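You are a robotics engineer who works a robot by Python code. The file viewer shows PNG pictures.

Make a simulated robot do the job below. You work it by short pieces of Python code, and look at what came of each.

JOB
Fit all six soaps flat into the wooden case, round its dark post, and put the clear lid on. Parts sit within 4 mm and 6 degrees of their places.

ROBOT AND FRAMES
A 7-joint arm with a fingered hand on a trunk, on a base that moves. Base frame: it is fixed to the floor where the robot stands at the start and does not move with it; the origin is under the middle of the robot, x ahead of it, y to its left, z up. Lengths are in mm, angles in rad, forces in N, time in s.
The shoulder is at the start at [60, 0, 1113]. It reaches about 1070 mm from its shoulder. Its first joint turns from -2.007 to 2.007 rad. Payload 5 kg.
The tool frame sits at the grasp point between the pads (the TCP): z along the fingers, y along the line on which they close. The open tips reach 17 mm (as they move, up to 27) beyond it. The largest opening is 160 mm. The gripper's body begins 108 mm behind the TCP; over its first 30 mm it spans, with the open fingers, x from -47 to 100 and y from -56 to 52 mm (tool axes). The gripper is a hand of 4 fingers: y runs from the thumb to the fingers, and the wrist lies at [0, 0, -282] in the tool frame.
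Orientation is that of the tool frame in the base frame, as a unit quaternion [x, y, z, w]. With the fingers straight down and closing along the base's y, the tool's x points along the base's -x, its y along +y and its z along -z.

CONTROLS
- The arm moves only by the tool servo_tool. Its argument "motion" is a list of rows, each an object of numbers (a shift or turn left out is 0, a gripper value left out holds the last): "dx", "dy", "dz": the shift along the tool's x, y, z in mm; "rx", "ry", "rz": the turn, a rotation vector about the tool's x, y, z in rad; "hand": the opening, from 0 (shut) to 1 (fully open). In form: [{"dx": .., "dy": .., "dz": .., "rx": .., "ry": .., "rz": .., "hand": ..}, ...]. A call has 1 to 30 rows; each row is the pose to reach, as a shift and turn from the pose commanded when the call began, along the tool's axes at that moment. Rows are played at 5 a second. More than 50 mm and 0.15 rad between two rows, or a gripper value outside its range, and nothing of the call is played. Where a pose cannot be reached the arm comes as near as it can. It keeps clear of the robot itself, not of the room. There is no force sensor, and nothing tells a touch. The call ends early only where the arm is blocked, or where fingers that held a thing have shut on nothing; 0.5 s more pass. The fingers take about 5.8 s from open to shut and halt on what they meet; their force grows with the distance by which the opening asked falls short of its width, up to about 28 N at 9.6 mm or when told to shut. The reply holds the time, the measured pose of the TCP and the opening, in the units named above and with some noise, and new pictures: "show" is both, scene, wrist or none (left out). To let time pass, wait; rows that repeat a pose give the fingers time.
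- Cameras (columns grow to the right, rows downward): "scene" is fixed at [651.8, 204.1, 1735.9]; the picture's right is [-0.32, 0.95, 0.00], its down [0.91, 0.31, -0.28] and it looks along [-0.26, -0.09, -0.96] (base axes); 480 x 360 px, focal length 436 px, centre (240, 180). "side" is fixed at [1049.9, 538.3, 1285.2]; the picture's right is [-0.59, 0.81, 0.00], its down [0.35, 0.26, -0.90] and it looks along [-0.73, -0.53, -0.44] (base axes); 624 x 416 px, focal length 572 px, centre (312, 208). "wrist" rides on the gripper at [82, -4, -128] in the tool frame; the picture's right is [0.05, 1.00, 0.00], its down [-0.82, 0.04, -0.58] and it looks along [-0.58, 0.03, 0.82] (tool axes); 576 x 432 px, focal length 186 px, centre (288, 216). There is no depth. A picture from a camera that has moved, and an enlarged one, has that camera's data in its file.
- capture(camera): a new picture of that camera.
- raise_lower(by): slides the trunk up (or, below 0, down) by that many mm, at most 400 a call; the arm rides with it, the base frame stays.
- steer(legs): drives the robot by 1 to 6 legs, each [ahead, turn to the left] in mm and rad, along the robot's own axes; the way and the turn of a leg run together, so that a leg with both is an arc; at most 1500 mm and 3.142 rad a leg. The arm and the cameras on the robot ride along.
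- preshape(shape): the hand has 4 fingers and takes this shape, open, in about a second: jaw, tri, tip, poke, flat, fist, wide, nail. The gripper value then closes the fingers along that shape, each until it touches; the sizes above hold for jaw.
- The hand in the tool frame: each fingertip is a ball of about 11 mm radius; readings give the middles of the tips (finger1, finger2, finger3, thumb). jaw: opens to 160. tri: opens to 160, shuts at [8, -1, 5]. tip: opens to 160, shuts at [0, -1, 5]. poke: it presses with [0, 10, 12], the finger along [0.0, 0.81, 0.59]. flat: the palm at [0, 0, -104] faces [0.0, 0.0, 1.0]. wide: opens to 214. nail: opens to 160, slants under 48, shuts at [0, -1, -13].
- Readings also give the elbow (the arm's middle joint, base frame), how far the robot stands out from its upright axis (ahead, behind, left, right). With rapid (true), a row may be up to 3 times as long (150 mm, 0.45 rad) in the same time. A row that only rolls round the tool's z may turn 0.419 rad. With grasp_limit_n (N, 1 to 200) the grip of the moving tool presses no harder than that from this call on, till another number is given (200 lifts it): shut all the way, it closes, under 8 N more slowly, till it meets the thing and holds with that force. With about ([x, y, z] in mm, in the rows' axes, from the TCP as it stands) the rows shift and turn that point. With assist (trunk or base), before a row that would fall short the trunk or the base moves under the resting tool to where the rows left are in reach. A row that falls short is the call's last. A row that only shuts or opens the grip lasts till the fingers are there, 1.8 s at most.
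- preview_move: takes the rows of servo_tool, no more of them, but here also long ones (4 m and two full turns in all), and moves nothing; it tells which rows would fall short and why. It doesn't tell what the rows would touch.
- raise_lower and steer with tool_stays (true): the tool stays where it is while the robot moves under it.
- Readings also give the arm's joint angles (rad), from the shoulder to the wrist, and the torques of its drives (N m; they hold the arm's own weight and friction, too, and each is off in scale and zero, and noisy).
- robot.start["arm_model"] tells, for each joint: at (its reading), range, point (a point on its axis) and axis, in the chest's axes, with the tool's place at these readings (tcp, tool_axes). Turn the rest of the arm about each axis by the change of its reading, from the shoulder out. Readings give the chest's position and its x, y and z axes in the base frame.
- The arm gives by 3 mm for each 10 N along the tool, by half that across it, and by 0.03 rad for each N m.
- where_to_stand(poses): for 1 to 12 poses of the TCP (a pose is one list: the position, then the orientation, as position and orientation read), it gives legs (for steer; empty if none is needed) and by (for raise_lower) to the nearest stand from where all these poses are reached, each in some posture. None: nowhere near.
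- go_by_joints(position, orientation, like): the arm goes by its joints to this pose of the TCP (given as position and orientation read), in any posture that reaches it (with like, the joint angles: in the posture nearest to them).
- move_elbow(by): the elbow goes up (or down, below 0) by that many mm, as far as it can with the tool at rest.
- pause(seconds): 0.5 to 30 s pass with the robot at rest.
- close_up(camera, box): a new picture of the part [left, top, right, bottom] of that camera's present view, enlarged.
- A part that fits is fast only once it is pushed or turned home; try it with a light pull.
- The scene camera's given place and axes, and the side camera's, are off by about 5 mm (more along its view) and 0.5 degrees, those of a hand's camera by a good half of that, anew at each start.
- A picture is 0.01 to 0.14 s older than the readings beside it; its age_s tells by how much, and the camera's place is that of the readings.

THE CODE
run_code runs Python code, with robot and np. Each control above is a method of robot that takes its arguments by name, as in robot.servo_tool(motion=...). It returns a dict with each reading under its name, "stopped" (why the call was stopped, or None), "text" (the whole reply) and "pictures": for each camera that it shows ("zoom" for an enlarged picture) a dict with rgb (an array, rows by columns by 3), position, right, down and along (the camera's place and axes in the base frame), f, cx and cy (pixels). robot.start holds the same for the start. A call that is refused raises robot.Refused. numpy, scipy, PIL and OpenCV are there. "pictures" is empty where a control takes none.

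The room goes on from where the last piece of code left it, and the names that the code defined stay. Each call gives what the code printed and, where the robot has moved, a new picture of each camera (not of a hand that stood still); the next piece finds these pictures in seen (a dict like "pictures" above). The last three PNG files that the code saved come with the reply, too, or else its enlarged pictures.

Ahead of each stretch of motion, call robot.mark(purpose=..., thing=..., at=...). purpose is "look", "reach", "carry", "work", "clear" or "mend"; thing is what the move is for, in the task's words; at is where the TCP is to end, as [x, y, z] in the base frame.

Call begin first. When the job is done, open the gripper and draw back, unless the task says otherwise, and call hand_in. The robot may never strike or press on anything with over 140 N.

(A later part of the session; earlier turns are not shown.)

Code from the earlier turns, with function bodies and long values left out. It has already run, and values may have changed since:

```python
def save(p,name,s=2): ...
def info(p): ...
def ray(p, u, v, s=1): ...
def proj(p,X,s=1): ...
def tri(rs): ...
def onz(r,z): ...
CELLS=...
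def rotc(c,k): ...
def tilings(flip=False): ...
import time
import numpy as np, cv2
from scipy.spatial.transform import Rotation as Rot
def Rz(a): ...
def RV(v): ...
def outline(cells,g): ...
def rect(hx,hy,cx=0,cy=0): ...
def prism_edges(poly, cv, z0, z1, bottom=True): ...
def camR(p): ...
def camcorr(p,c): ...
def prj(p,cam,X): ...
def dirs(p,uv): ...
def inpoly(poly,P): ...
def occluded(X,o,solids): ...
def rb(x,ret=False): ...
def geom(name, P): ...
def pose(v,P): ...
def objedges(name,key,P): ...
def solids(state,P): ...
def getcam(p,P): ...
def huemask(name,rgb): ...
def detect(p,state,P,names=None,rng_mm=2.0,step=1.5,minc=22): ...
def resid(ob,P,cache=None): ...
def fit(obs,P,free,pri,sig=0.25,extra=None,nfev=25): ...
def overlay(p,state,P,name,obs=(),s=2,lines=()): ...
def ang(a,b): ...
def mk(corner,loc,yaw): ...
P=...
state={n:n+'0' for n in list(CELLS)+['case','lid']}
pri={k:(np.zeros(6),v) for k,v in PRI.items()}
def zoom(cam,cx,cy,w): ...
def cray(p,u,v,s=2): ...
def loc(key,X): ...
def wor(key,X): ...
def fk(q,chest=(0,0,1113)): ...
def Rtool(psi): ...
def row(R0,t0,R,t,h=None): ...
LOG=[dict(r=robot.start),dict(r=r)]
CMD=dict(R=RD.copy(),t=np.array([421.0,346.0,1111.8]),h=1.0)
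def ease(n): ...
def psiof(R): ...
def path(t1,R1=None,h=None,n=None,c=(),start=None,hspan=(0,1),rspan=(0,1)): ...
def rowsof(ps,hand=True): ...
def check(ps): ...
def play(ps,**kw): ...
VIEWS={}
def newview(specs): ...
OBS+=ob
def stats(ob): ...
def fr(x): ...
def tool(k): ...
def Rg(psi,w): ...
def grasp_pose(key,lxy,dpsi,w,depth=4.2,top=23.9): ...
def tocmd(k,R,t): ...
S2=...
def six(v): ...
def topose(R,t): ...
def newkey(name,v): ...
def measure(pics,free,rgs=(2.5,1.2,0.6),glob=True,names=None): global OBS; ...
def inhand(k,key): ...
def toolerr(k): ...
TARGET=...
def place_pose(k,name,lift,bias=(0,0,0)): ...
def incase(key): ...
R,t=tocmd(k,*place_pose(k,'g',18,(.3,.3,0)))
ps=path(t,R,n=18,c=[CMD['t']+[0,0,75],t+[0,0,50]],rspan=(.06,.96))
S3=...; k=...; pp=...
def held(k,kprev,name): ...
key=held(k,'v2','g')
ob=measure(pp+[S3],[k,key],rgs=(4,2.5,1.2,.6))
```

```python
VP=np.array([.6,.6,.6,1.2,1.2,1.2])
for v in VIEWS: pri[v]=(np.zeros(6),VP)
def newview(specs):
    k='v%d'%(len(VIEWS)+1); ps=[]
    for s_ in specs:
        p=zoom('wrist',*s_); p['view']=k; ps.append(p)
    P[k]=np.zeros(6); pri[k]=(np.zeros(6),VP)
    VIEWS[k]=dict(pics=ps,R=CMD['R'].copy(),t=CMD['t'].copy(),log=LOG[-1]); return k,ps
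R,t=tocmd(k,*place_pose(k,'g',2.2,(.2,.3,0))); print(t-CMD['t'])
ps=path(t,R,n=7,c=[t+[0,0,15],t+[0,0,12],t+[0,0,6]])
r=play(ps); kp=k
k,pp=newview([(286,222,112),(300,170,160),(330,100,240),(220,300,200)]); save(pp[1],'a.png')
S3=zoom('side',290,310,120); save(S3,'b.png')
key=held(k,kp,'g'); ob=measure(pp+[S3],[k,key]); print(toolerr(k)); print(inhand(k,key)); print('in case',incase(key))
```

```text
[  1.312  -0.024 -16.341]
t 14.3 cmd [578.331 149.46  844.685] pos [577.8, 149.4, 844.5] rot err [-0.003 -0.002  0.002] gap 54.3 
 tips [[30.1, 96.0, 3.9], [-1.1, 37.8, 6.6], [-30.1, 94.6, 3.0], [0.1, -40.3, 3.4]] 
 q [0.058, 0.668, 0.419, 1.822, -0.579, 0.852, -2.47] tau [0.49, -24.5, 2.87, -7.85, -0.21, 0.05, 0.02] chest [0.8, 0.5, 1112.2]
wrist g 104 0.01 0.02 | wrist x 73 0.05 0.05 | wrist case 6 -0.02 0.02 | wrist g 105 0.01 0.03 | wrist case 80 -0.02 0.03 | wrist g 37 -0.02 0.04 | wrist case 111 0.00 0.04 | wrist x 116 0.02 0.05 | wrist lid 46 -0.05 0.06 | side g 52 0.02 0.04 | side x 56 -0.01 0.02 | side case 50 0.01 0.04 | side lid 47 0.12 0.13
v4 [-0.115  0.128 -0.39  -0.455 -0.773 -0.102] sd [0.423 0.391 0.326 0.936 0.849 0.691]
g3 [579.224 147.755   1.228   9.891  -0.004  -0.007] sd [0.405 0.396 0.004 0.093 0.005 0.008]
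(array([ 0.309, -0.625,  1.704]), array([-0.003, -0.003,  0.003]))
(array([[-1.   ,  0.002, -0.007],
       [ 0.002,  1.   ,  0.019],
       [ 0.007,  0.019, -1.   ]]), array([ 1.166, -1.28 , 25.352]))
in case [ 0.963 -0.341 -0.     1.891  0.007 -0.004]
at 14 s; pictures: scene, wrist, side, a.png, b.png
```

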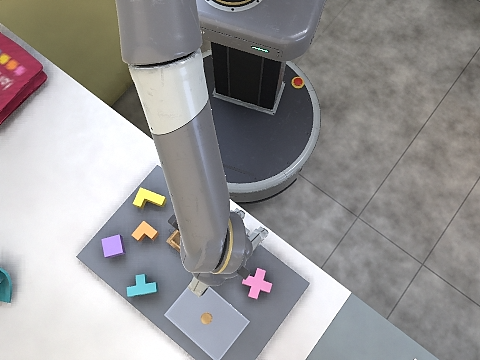

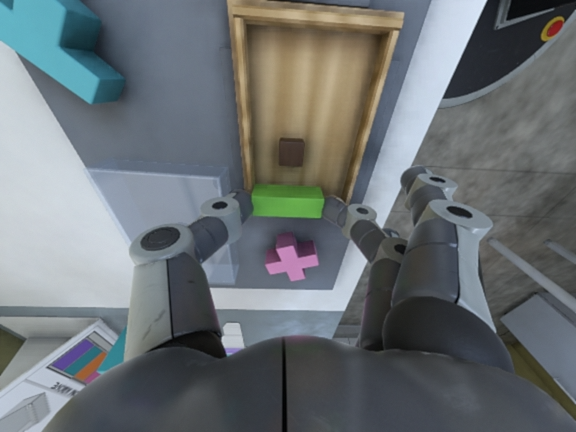

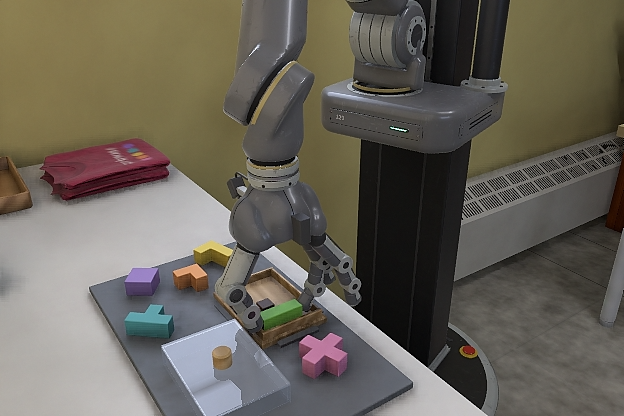

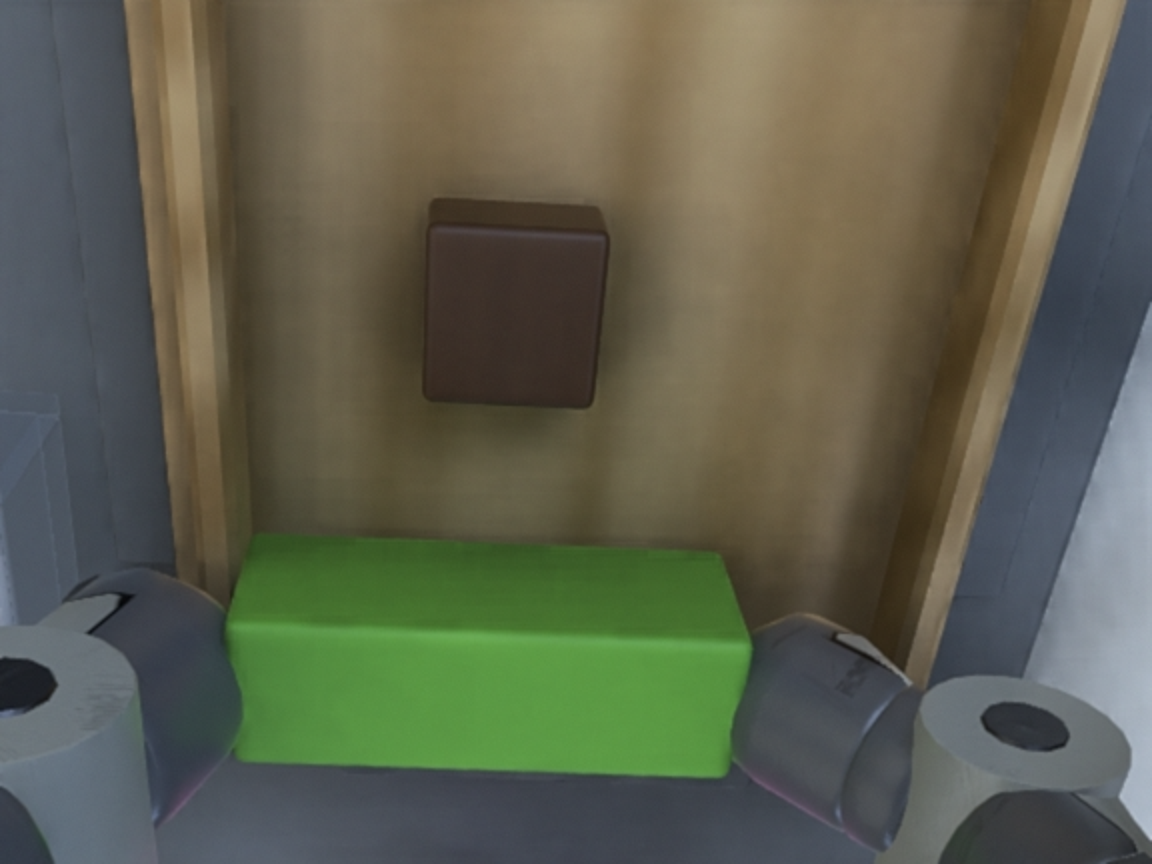

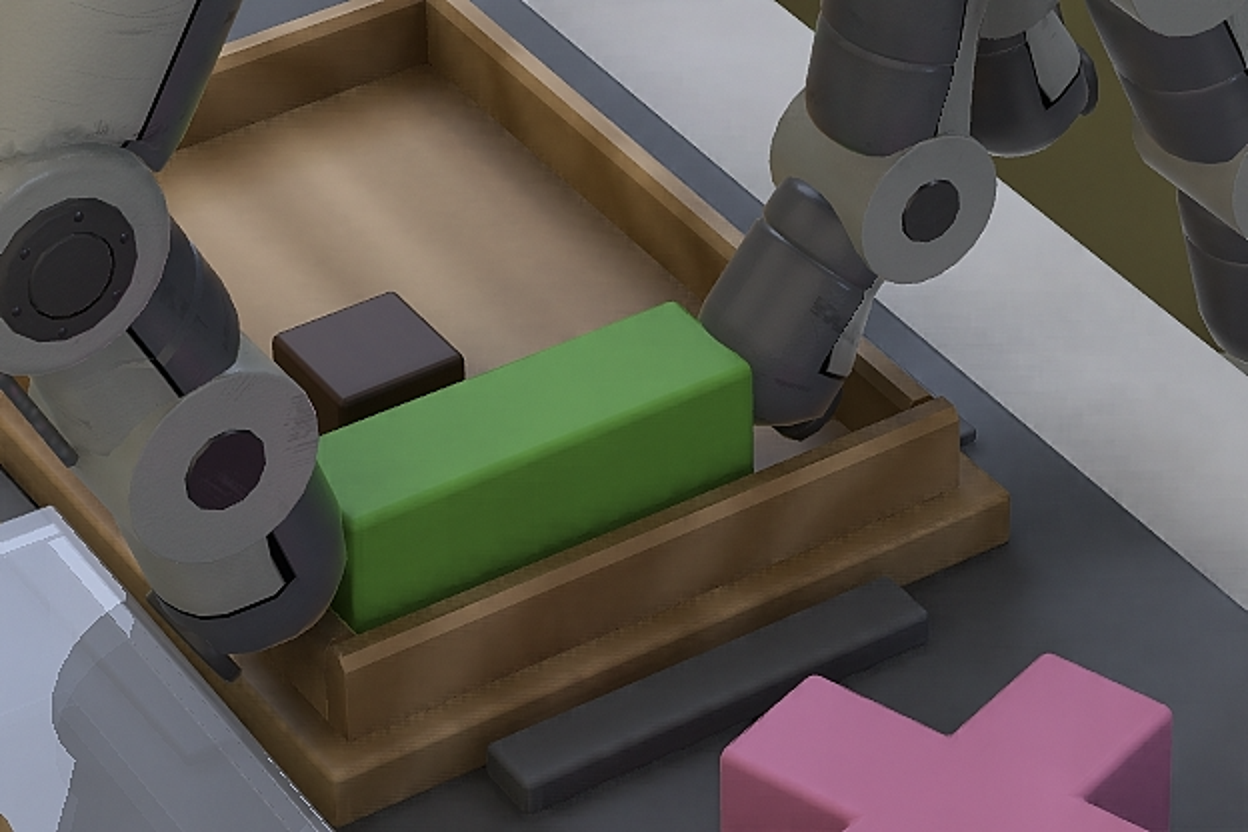

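```python
def cvec(v): return Rz(P[state['case']][2])@np.array(v,float)
t=CMD['t']+cvec([-0.1,0.7,-0.2])
robot.mark(purpose='clear',thing='green soap',at=[float(t[0]),float(t[1]),float(t[2]+35)])
r=play([(CMD['R'],t,0.0),(CMD['R'],t,65/160)]); kp=k
k,pp=newview([(286,222,112),(300,170,160),(330,100,240),(220,300,200)]); save(pp[1],'a.png')
S3=zoom('side',290,310,120); save(S3,'b.png')
key=held(k,kp,'g'); ob=measure(pp+[S3],[k,key]); print(toolerr(k)); print('in case',incase(key))
```

```text
t 15.5 cmd [578.472 150.153 844.485] pos [577.3, 150.4, 843.3] rot err [-0.003 -0.002  0.002] gap 63.7 
 tips [[29.9, 97.2, 2.5], [-0.1, 42.4, 6.1], [-29.6, 95.6, 2.8], [0.6, -45.1, 4.6]] 
 q [0.056, 0.668, 0.419, 1.822, -0.581, 0.852, -2.466] tau [1.82, -24.37, 3.07, -7.63, -0.19, 0.11, 0.01] chest [0.9, 0.5, 1112.2]
wrist g 111 -0.01 0.02 | wrist x 73 0.04 0.04 | wrist case 9 -0.02 0.02 | wrist g 116 0.00 0.02 | wrist case 87 -0.01 0.03 | wrist g 37 -0.00 0.04 | wrist case 113 -0.01 0.04 | wrist x 116 0.03 0.04 | wrist lid 25 -0.02 0.07 | side g 54 0.02 0.05 | side x 56 -0.01 0.03 | side case 61 -0.00 0.04 | side lid 21 -0.16 0.26
v5 [-0.754 -0.02   0.578  0.381 -0.384 -0.731] sd [0.36  0.342 0.289 0.926 0.892 0.691]
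g4 [578.547 148.816   1.227   7.952  -0.001   0.004] sd [0.357 0.345 0.003 0.089 0.004 0.008]
(array([-0.326, -0.361,  1.625]), array([-0.003, -0.004,  0.003]))
in case [ 0.095  0.733 -0.001 -0.048 -0.004 -0.001]
at 16 s; pictures: scene, wrist, side, a.png, b.png
```

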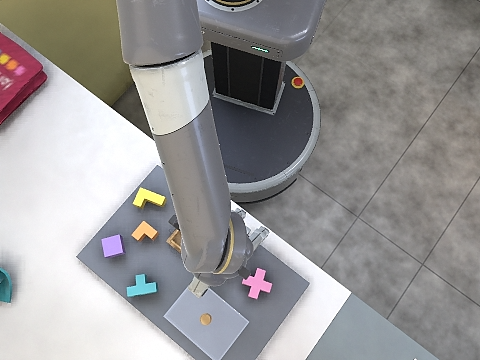

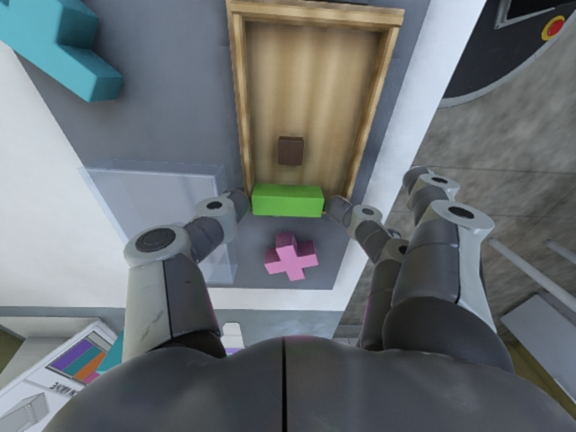

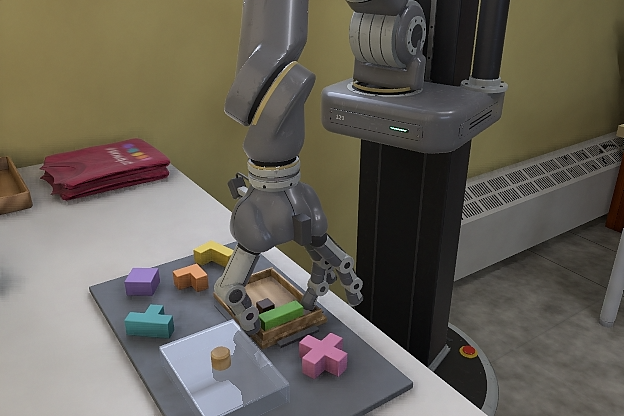

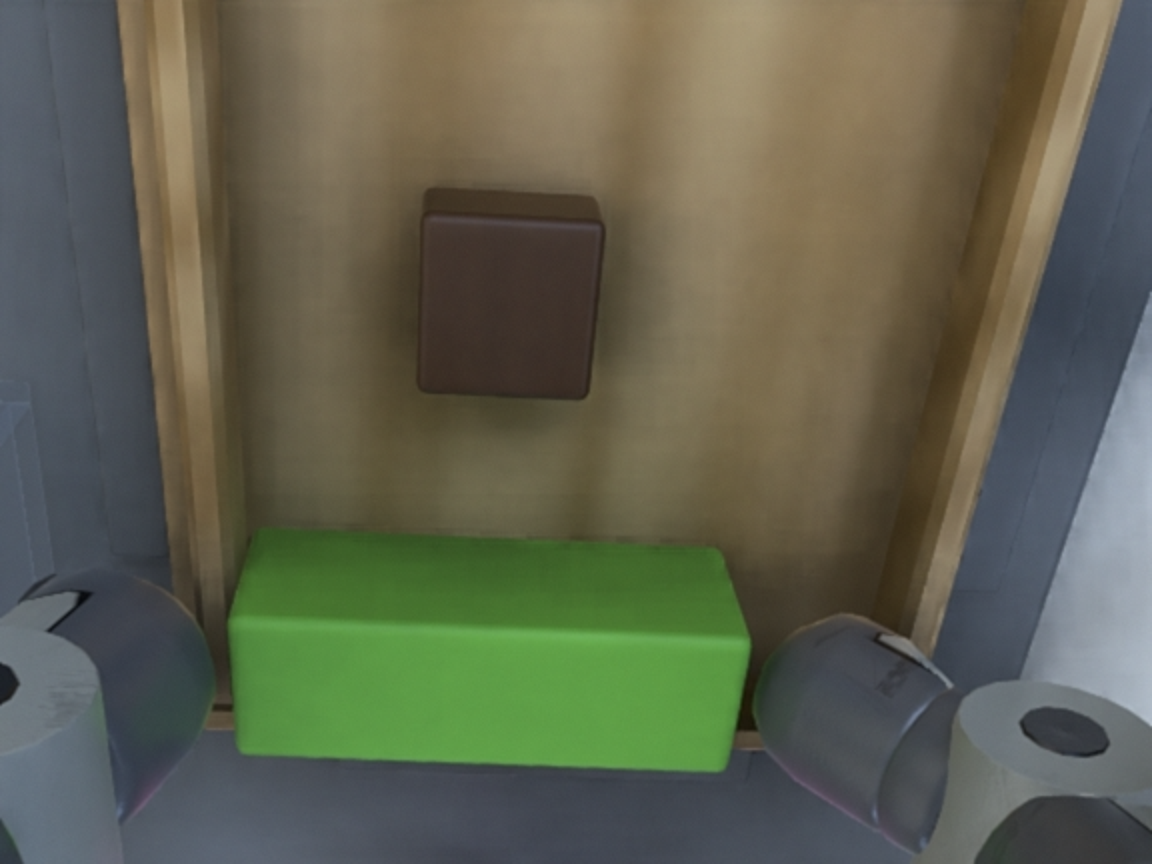

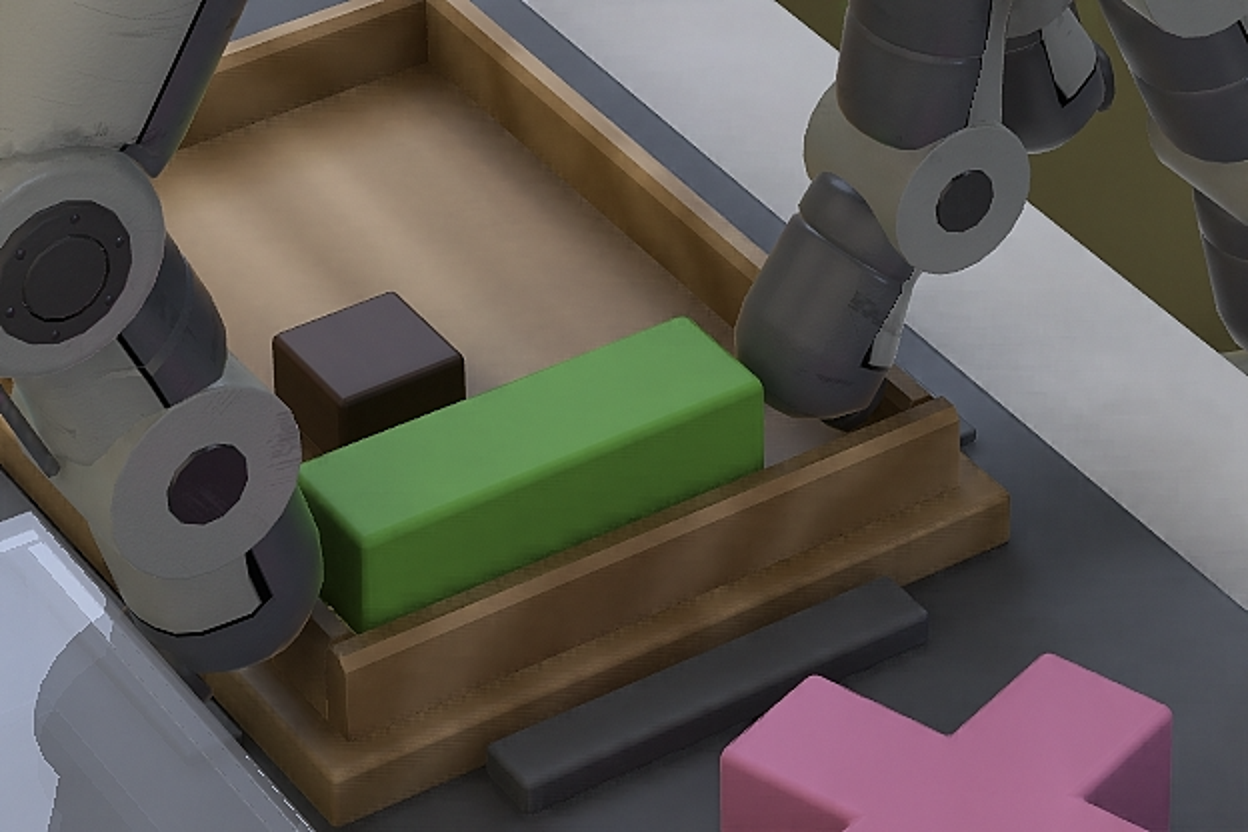

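```python
OBS=[o for o in OBS if not (o['name']=='lid' and any(o is x for x in ob))]
gk=state['g']; P[gk][3:]=[8,0,0]; pri[gk]=(P[gk].copy(),np.array([8,8,.2,.1,.001,.001]))
lidlast=state.pop('lid')
def sdist(X,sol):
    R,t,poly,z0,z1=sol;L=(X-t)@R;d=np.full(len(L),1e9)
    for a,b in zip(poly,np.roll(poly,-1,0)):
        e=b-a;s_=np.clip((L[:,:2]-a)@e/(e@e),0,1);d=np.minimum(d,np.linalg.norm(L[:,:2]-a-s_[:,None]*e,axis=1))
    d=np.where(inpoly(poly,L),-d,d);dz=L[:,2]-z1
    return np.where((d>0)&(dz>0),np.hypot(d,dz),np.maximum(d,dz))
def spheres(G,sag=False):
    out=[];sl=np.radians(38-0.24*G)
    for nm,sg,c,r in (('fin',1,np.array([0,G/2+10.5,6.5]),11),('thu',-1,np.array([0,-G/2-13.3,4.3]),13)):
        up=np.array([0,sg*np.sin(sl),-np.cos(sl)]);bk=np.array([0,sg*np.cos(sl),np.sin(sl)])
        for d in (0,5,10,15,20): out.append((nm,c+up*d,r))
        out.append((nm,c+up*27,r+4))
        for d in (-r+2,-4,3):
            for x in(-5,5): out.append((nm+'nail',c+up*d+bk*r+[x,0,0],2))
    for x in(-30,30):
        for y,z in ([(125,-15),(115,-6.6),(105,-1),(95,4)] if sag else [(125,-15)]):
            c=np.array([x,y,z]);u=np.array([x,45,-110])-c;u=u/np.linalg.norm(u)
            for d in(0,10,20,30): out.append(('spare',c+u*d,13))
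    return out
def clearance(ps,skip=(),sag=False,G=None,st=None):
    res={}
    for n,key in (st or state).items():
        if n in skip: continue
        so=solids({n:key},P)
        for i,(R,t,h) in enumerate(ps):
            S=spheres(G or h*160,sag);X=np.array([s_[1] for s_ in S])@R.T+t;rr=np.array([s_[2] for s_ in S])
            d=np.min([sdist(X,s_) for s_ in so],0)-rr;j=d.argmin()
            if n not in res or d[j]<res[n][0]: res[n]=(round(float(d[j]),1),S[j][0],i)
    print('clearance',{n:v for n,v in res.items() if v[0]<20})
OFF=np.array([0.3,-0.2,1.4])
Rp,tp=grasp_pose('o0',(10,4),np.pi/2,39)
clearance([(Rp,tp,46/160)],sag=True)
t=tp-OFF+[0,0,28]
ps=path(t,Rp,h=46/160,n=11,c=[CMD['t']+[0,0,45],CMD['t']+[0,0,60],t+[0,0,40]],hspan=(.4,.95))
clearance([(a,b+OFF,c) for a,b,c in ps],sag=True,st=dict(state,lid=lidlast))
robot.mark(purpose='reach',thing='orange soap',at=[float(x) for x in tp])
if check(ps):
    r=play(ps,grasp_limit_n=200)
    k,pp=newview([(286,200,128),(200,170,200),(380,140,200),(340,280,160)]); save(pp[0],'a.png')
    ob=measure(pp,[k]); print(toolerr(k))
```

```text
clearance {'y': (1.3, 'spare', 0), 'o': (3.1, 'thu', 0), 'p': (1.6, 'thu', 0), 'case': (7.1, 'spare', 0)}
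clearance {'g': (2.8, 'fin', 0), 'y': (19.2, 'spare', 10), 'o': (15.8, 'thu', 10), 'p': (10.7, 'thunail', 10), 'case': (-1.9, 'finnail', 0), 'lid': (-2.6, 'thunail', 0)}
rows 11 max step 37.96793500375831 max turn 0.0027820178962141796
every row is in reach
t 18.2 cmd [573.306 -29.434 863.03 ] pos [572.9, -29.0, 862.3] rot err [-0.001 -0.004 -0.002] gap 46.3 
 tips [[30.3, 122.6, -11.7], [0.5, 34.4, 5.5], [-29.6, 121.5, -12.1], [0.3, -34.9, 3.6]] 
 q [0.379, 0.593, 0.393, 1.885, -0.534, 0.876, -2.847] tau [0.59, -23.37, 2.13, -8.02, -0.22, 0.09, -0.01] chest [0.8, 0.5, 1112.1]
wrist p 30 0.02 0.06 | wrist t 3 -0.05 0.05 | wrist case 15 -0.02 0.03 | wrist p 109 -0.01 0.03 | wrist t 7 0.06 0.22 | wrist case 6 -0.14 0.14 | wrist y 147 0.04 0.04 | wrist g 104 0.14 0.15 | wrist x 111 -0.06 0.09 | wrist case 66 -0.05 0.05
v6 [-0.825 -0.657 -0.576 -0.271 -0.872 -0.434] sd [0.372 0.323 0.251 0.658 0.883 0.589]
(array([-0.359, -0.093,  1.739]), array([-0.   , -0.005, -0.002]))
at 18 s; pictures: scene, wrist, side, a.png
```

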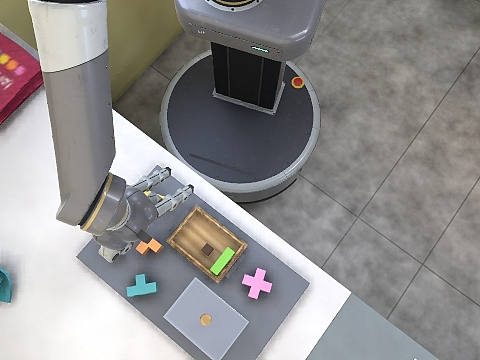

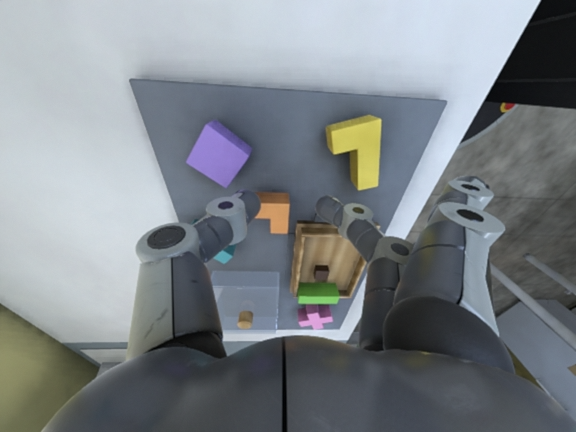

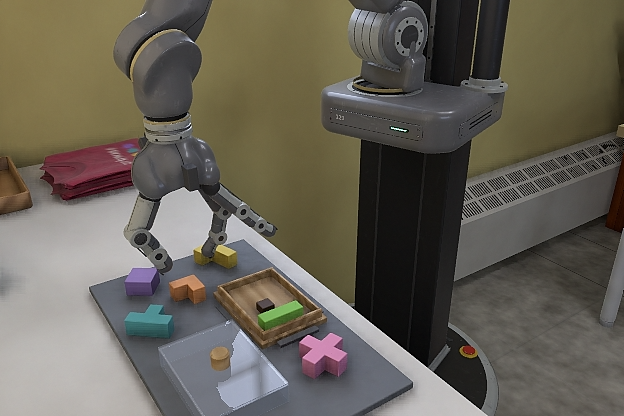

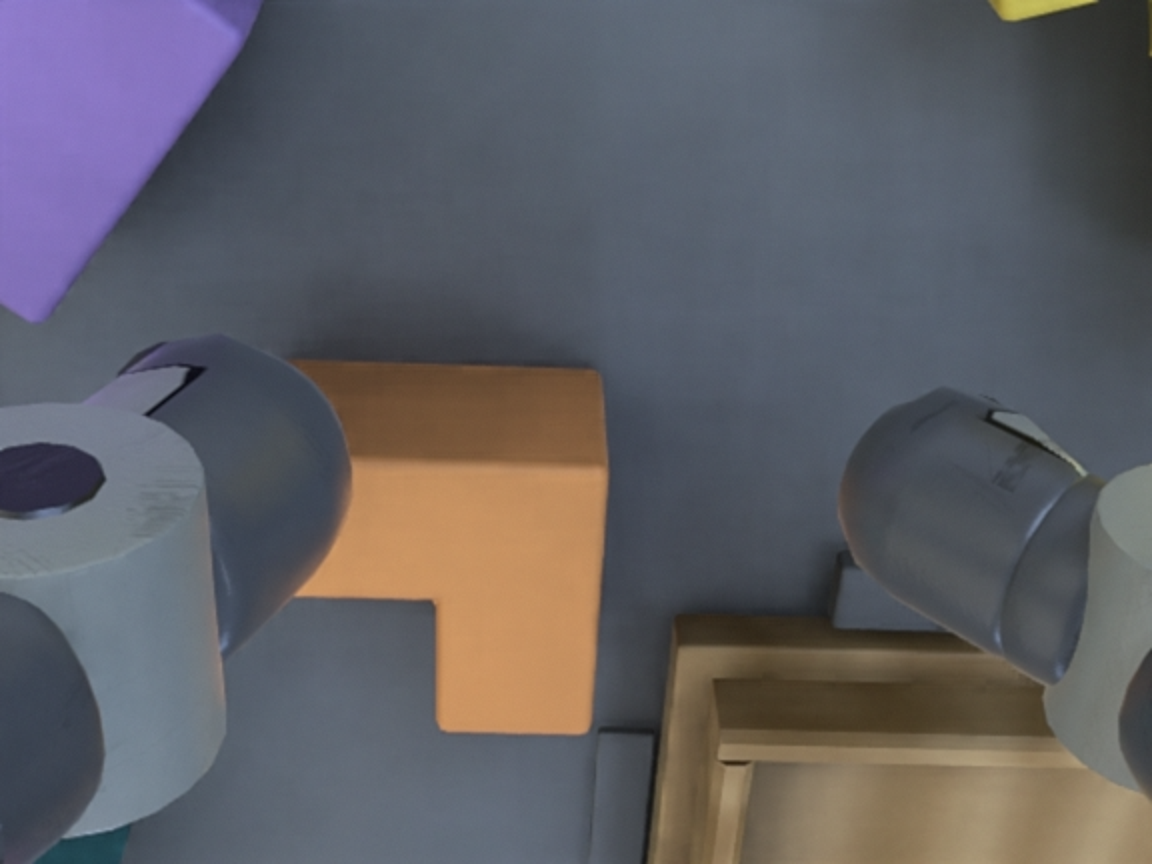

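```python
B1=zoom('scene',140,240,100); B2=zoom('side',180,280,135)
overlay(B1,state,P,'a.png');overlay(B2,state,P,'b.png');overlay(pp[0],state,P,'c.png')
for a,b,c in ps: print(b,c*160)
```

```text
[578.472 150.145 848.365] 65.0
[578.459 149.693 858.989] 65.0
[578.337 145.474 873.317] 65.0
[577.965 132.535 884.915] 65.0
[577.297 109.296 892.092] 63.11570247933885
[576.362  76.804 894.85 ] 59.97520661157025
[575.272  38.896 893.007] 56.83471074380165
[574.216   2.202 886.195] 53.69421487603305
[573.52  -22.012 875.396] 50.55371900826445
[573.321 -28.926 866.445] 47.413223140495866
[573.306 -29.434 863.03 ] 46.0
at 18 s; pictures: a.png, b.png, c.png
```

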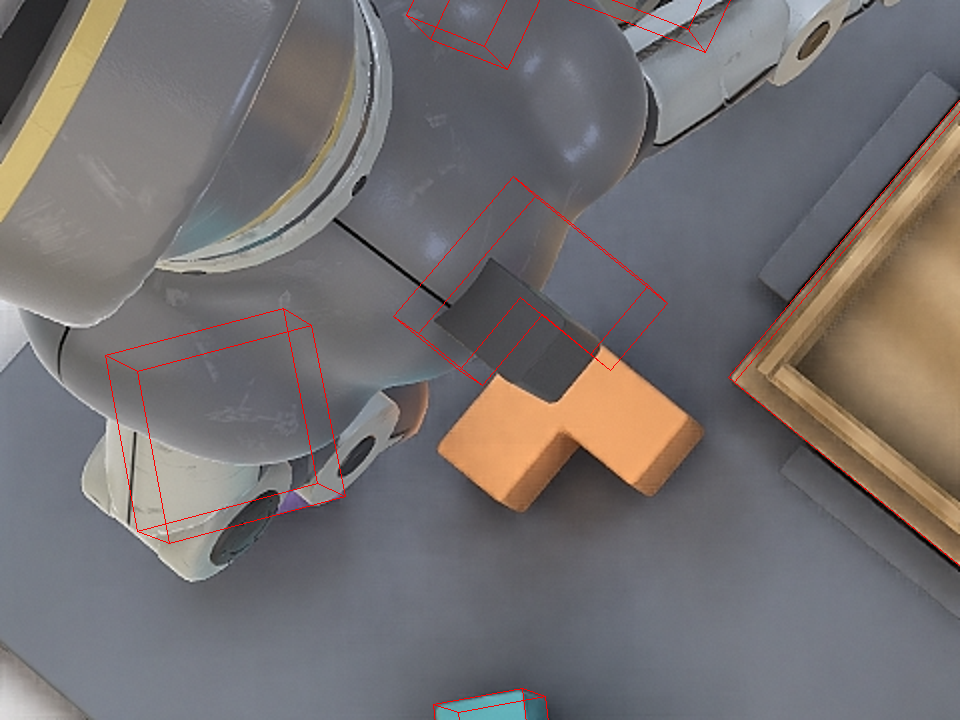

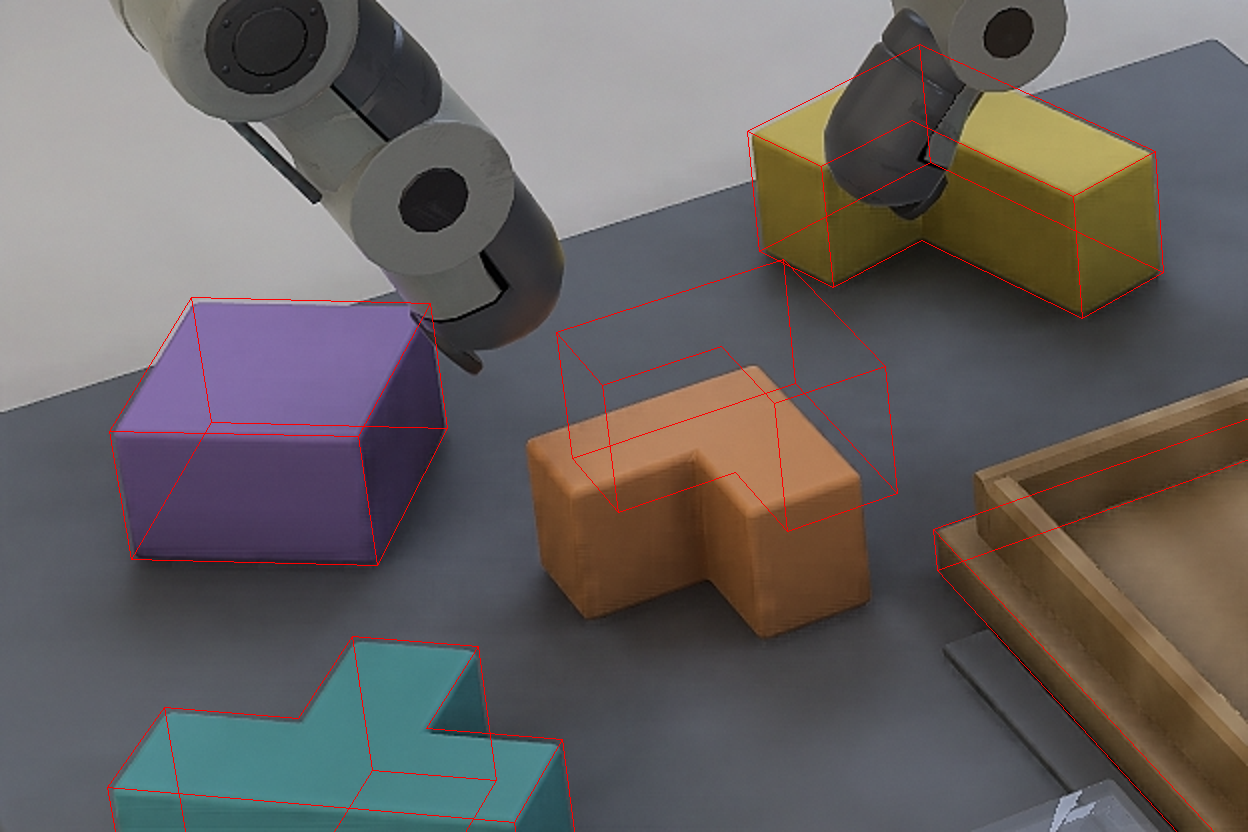

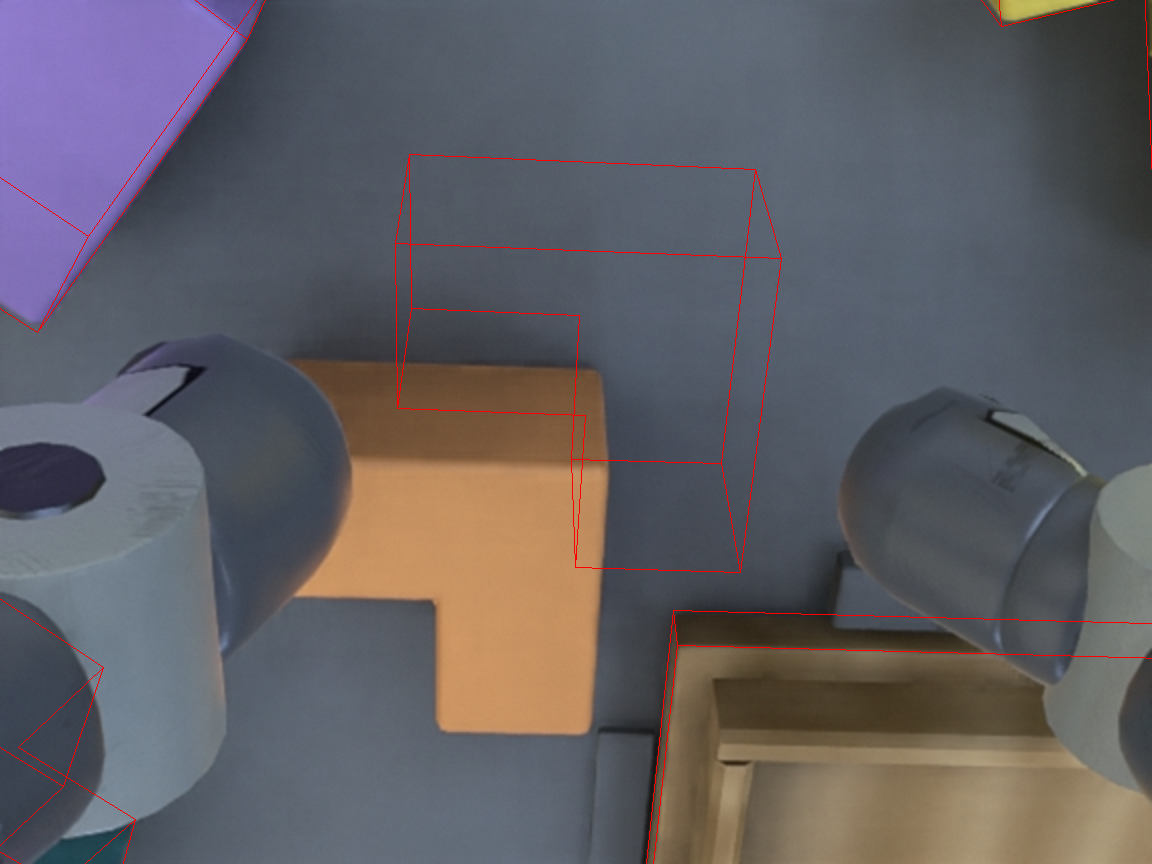

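```python
X=onz(cray(B2,861,474),P['zm'][0]+23.5); c=X[:2]-Rz(P['o0'][2])[:2,:2]@[9.3,29.3]
key=newkey('o',[c[0],c[1],P['o0'][2]])
B3=zoom('scene',207,316,116); B4=zoom('side',226,366,150); B5=zoom('scene',207,245,112)
lk=newkey('lid',P['lid0']+[3,-1,0])
ob=measure([B1,B2]+pp[:2],[key],names=['o'])
ob=measure([B3,B4],[lk],rgs=(1.9,1.9,1,.6),names=['lid']); print(P['lid0'],P['o0'])
overlay(B3,state,P,'a.png',ob)
ob=measure([B5],[state['g']],rgs=(.8,),names=['g','case']); print(incase(state['g']))
Rp,tp=grasp_pose(key,(10,4),np.pi/2,39)
clearance([(Rp,tp,46/160)],sag=True);clearance([(Rp,tp,46/160)],sag=False); print(tp-CMD['t'])
```

```text
side o 13 -0.06 0.06 | wrist o 12 0.03 0.03 | wrist o 12 0.01 0.03
o1 [568.825  -5.071  -0.342] sd [7.537 2.734 0.021]
scene lid 227 0.01 0.02 | side lid 153 0.03 0.05
lid1 [695.289 155.151  -0.352] sd [0.318 0.328 0.001]
[692.847 155.949  -0.369] [562.921 -30.136  -0.341]
scene g 66 -0.10 0.10 | scene case 297 0.01 0.04
g4 [578.222 148.932   1.227   7.959  -0.      0.   ] sd [0.313 0.295 0.003 0.057 0.001 0.001]
[ 0.088  0.798 -0.001 -0.041 -0.    -0.   ]
clearance {'y': (0.9, 'spare', 0), 'o': (3.2, 'thu', 0), 'p': (18.4, 'thu', 0), 'case': (-8.9, 'spare', 0)}
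clearance {'o': (3.2, 'thu', 0), 'p': (18.4, 'thu', 0), 'case': (5.5, 'finnail', 0)}
[  5.8    24.96  -26.441]
at 18 s; pictures: a.png
```

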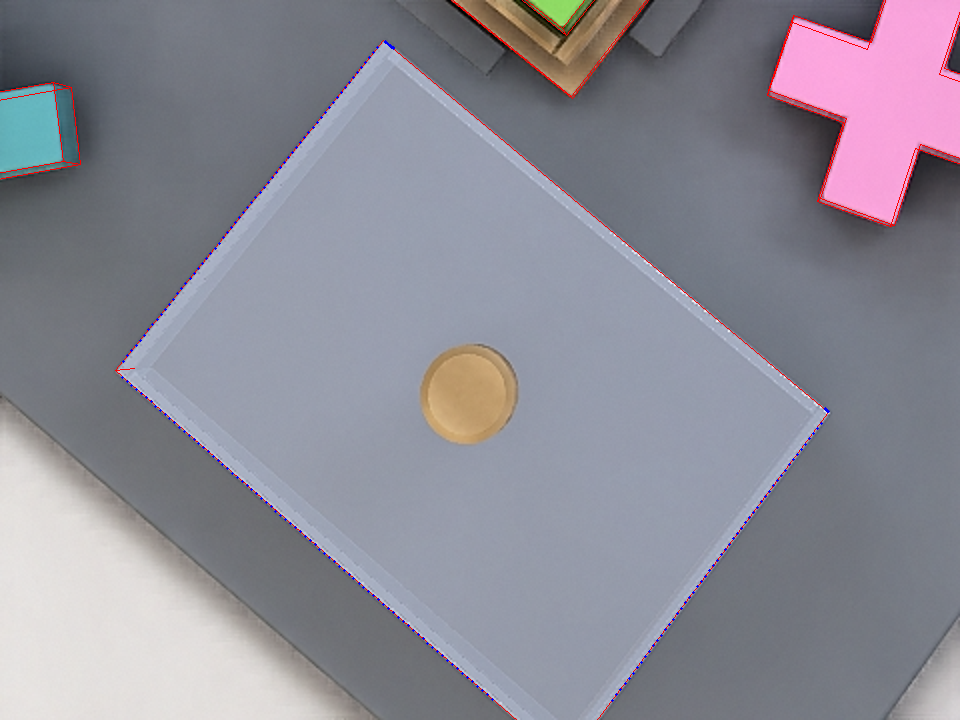

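```python
OBS=[o for o in OBS if o['key']!='o1']
c=X[:2]-Rz(P['o0'][2])[:2,:2]@[-9.3,29.3]
key=newkey('o',[c[0],c[1],P['o0'][2]])
ob=measure([B1,B2]+pp[:2],[key],names=['o'])
overlay(B2,state,P,'a.png',ob)
print(incase(key)[:2]+TARGET['o'][:2] if len(P[key])==6 else loc('case0',wor(key,[0,0,0])))
Rp,tp=grasp_pose(key,(10,4),np.pi/2,39)
clearance([(Rp,tp,46/160)],sag=True);clearance([(Rp,tp,46/160)],sag=False); print(tp-CMD['t'])
```

```text
scene o 98 -0.01 0.03 | side o 116 -0.05 0.06 | wrist o 92 0.04 0.05 | wrist o 91 0.03 0.04
o2 [586.505 -11.374  -0.34 ] sd [0.395 0.339 0.003]
[ 71.745 -97.4     0.   ]
clearance {'y': (-9.2, 'spare', 0), 'o': (3.2, 'thu', 0), 'p': (14.8, 'thu', 0), 't': (14.8, 'thu', 0), 'case': (-8.9, 'spare', 0)}
clearance {'y': (18.4, 'spare', 0), 'o': (3.2, 'thu', 0), 'p': (14.8, 'thu', 0), 't': (14.8, 'thu', 0), 'case': (9.2, 'finnail', 0)}
[ 23.473  18.672 -26.43 ]
at 18 s; pictures: a.png
```

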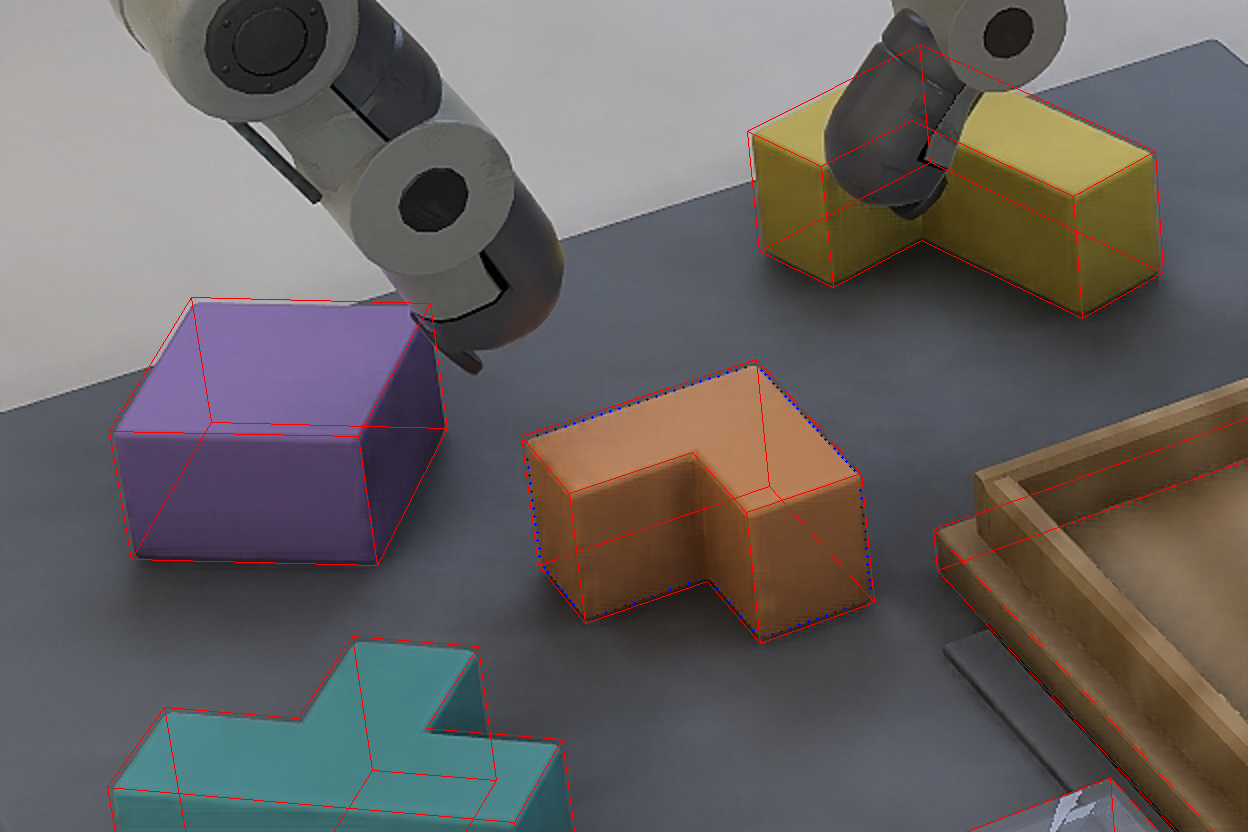

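```python
OFF=np.mean([toolerr(v)[0] for v in list(VIEWS)[2:]],0); print(OFF)
t=tp-OFF
ps=path(t,Rp,n=9,c=[t+[0,0,30],t+[0,0,30],t+[0,0,24],t+[0,0,12]])
clearance([(a,b+OFF,c) for a,b,c in ps])
robot.mark(purpose='reach',thing='orange soap',at=[float(x) for x in tp])
if check(ps):
    r=play(ps+[(Rp,t,32/160)])
    k,pp=newview([(286,222,112),(200,170,200),(380,140,200),(340,280,160)]); save(pp[0],'a.png')
    S3=zoom('side',190,285,105); save(S3,'b.png')
    key=newkey('o',six(P[key])); ob=measure(pp+[S3],[k,key]); print(toolerr(k)); print(inhand(k,key))
```

```text
[-0.476 -0.318  1.936]
clearance {'y': (18.4, 'spare', 8), 'o': (3.2, 'thu', 8), 'p': (11.4, 'thunail', 0), 't': (14.8, 'thu', 8), 'case': (9.2, 'finnail', 8)}
rows 9 max step 10.776624913216718 max turn 0.0001863121543665534
every row is in reach
t 21.3 cmd [597.256 -10.443 834.664] pos [597.3, -9.5, 836.0] rot err [-0.001 -0.004 -0.003] gap 34.6 
 tips [[29.9, 113.0, -4.6], [0.6, 27.7, 6.2], [-29.9, 110.0, -4.9], [-0.1, -28.5, 4.2]] 
 q [0.318, 0.684, 0.375, 1.808, -0.56, 0.86, -2.787] tau [1.21, -25.04, 3.14, -7.69, -0.12, 0.22, -0.06] chest [0.9, 0.4, 1112.1]
wrist o 108 0.01 0.02 | wrist t 15 -0.01 0.01 | wrist case 13 -0.04 0.04 | wrist o 64 0.01 0.04 | wrist p 96 -0.03 0.03 | wrist t 10 0.02 0.05 | wrist y 132 0.03 0.03 | wrist o 36 0.04 0.05 | wrist g 89 0.13 0.14 | wrist o 25 0.01 0.03 | wrist x 71 -0.09 0.12 | wrist case 77 -0.04 0.04 | wrist lid 86 -0.03 0.06 | side y 52 0.02 0.03 | side o 89 0.00 0.03 | side p 11 -0.14 0.15 | side t 40 -0.04 0.04 | side case 5 -0.06 0.06
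v7 [-0.453 -0.333 -0.902  0.45  -0.278 -0.481] sd [0.32  0.288 0.233 0.633 0.854 0.536]
o3 [585.624 -11.062  -0.339   0.657  -0.002  -0.014] sd [0.379 0.32  0.003 0.108 0.007 0.005]
(array([-0.597,  0.107,  2.032]), array([ 0.   , -0.004, -0.003]))
(array([[-0.004, -1.   , -0.004],
       [-0.999,  0.003,  0.043],
       [-0.043,  0.004, -0.999]]), array([ 4.432,  9.422, 24.932]))
at 21 s; pictures: scene, wrist, side, a.png, b.png
```

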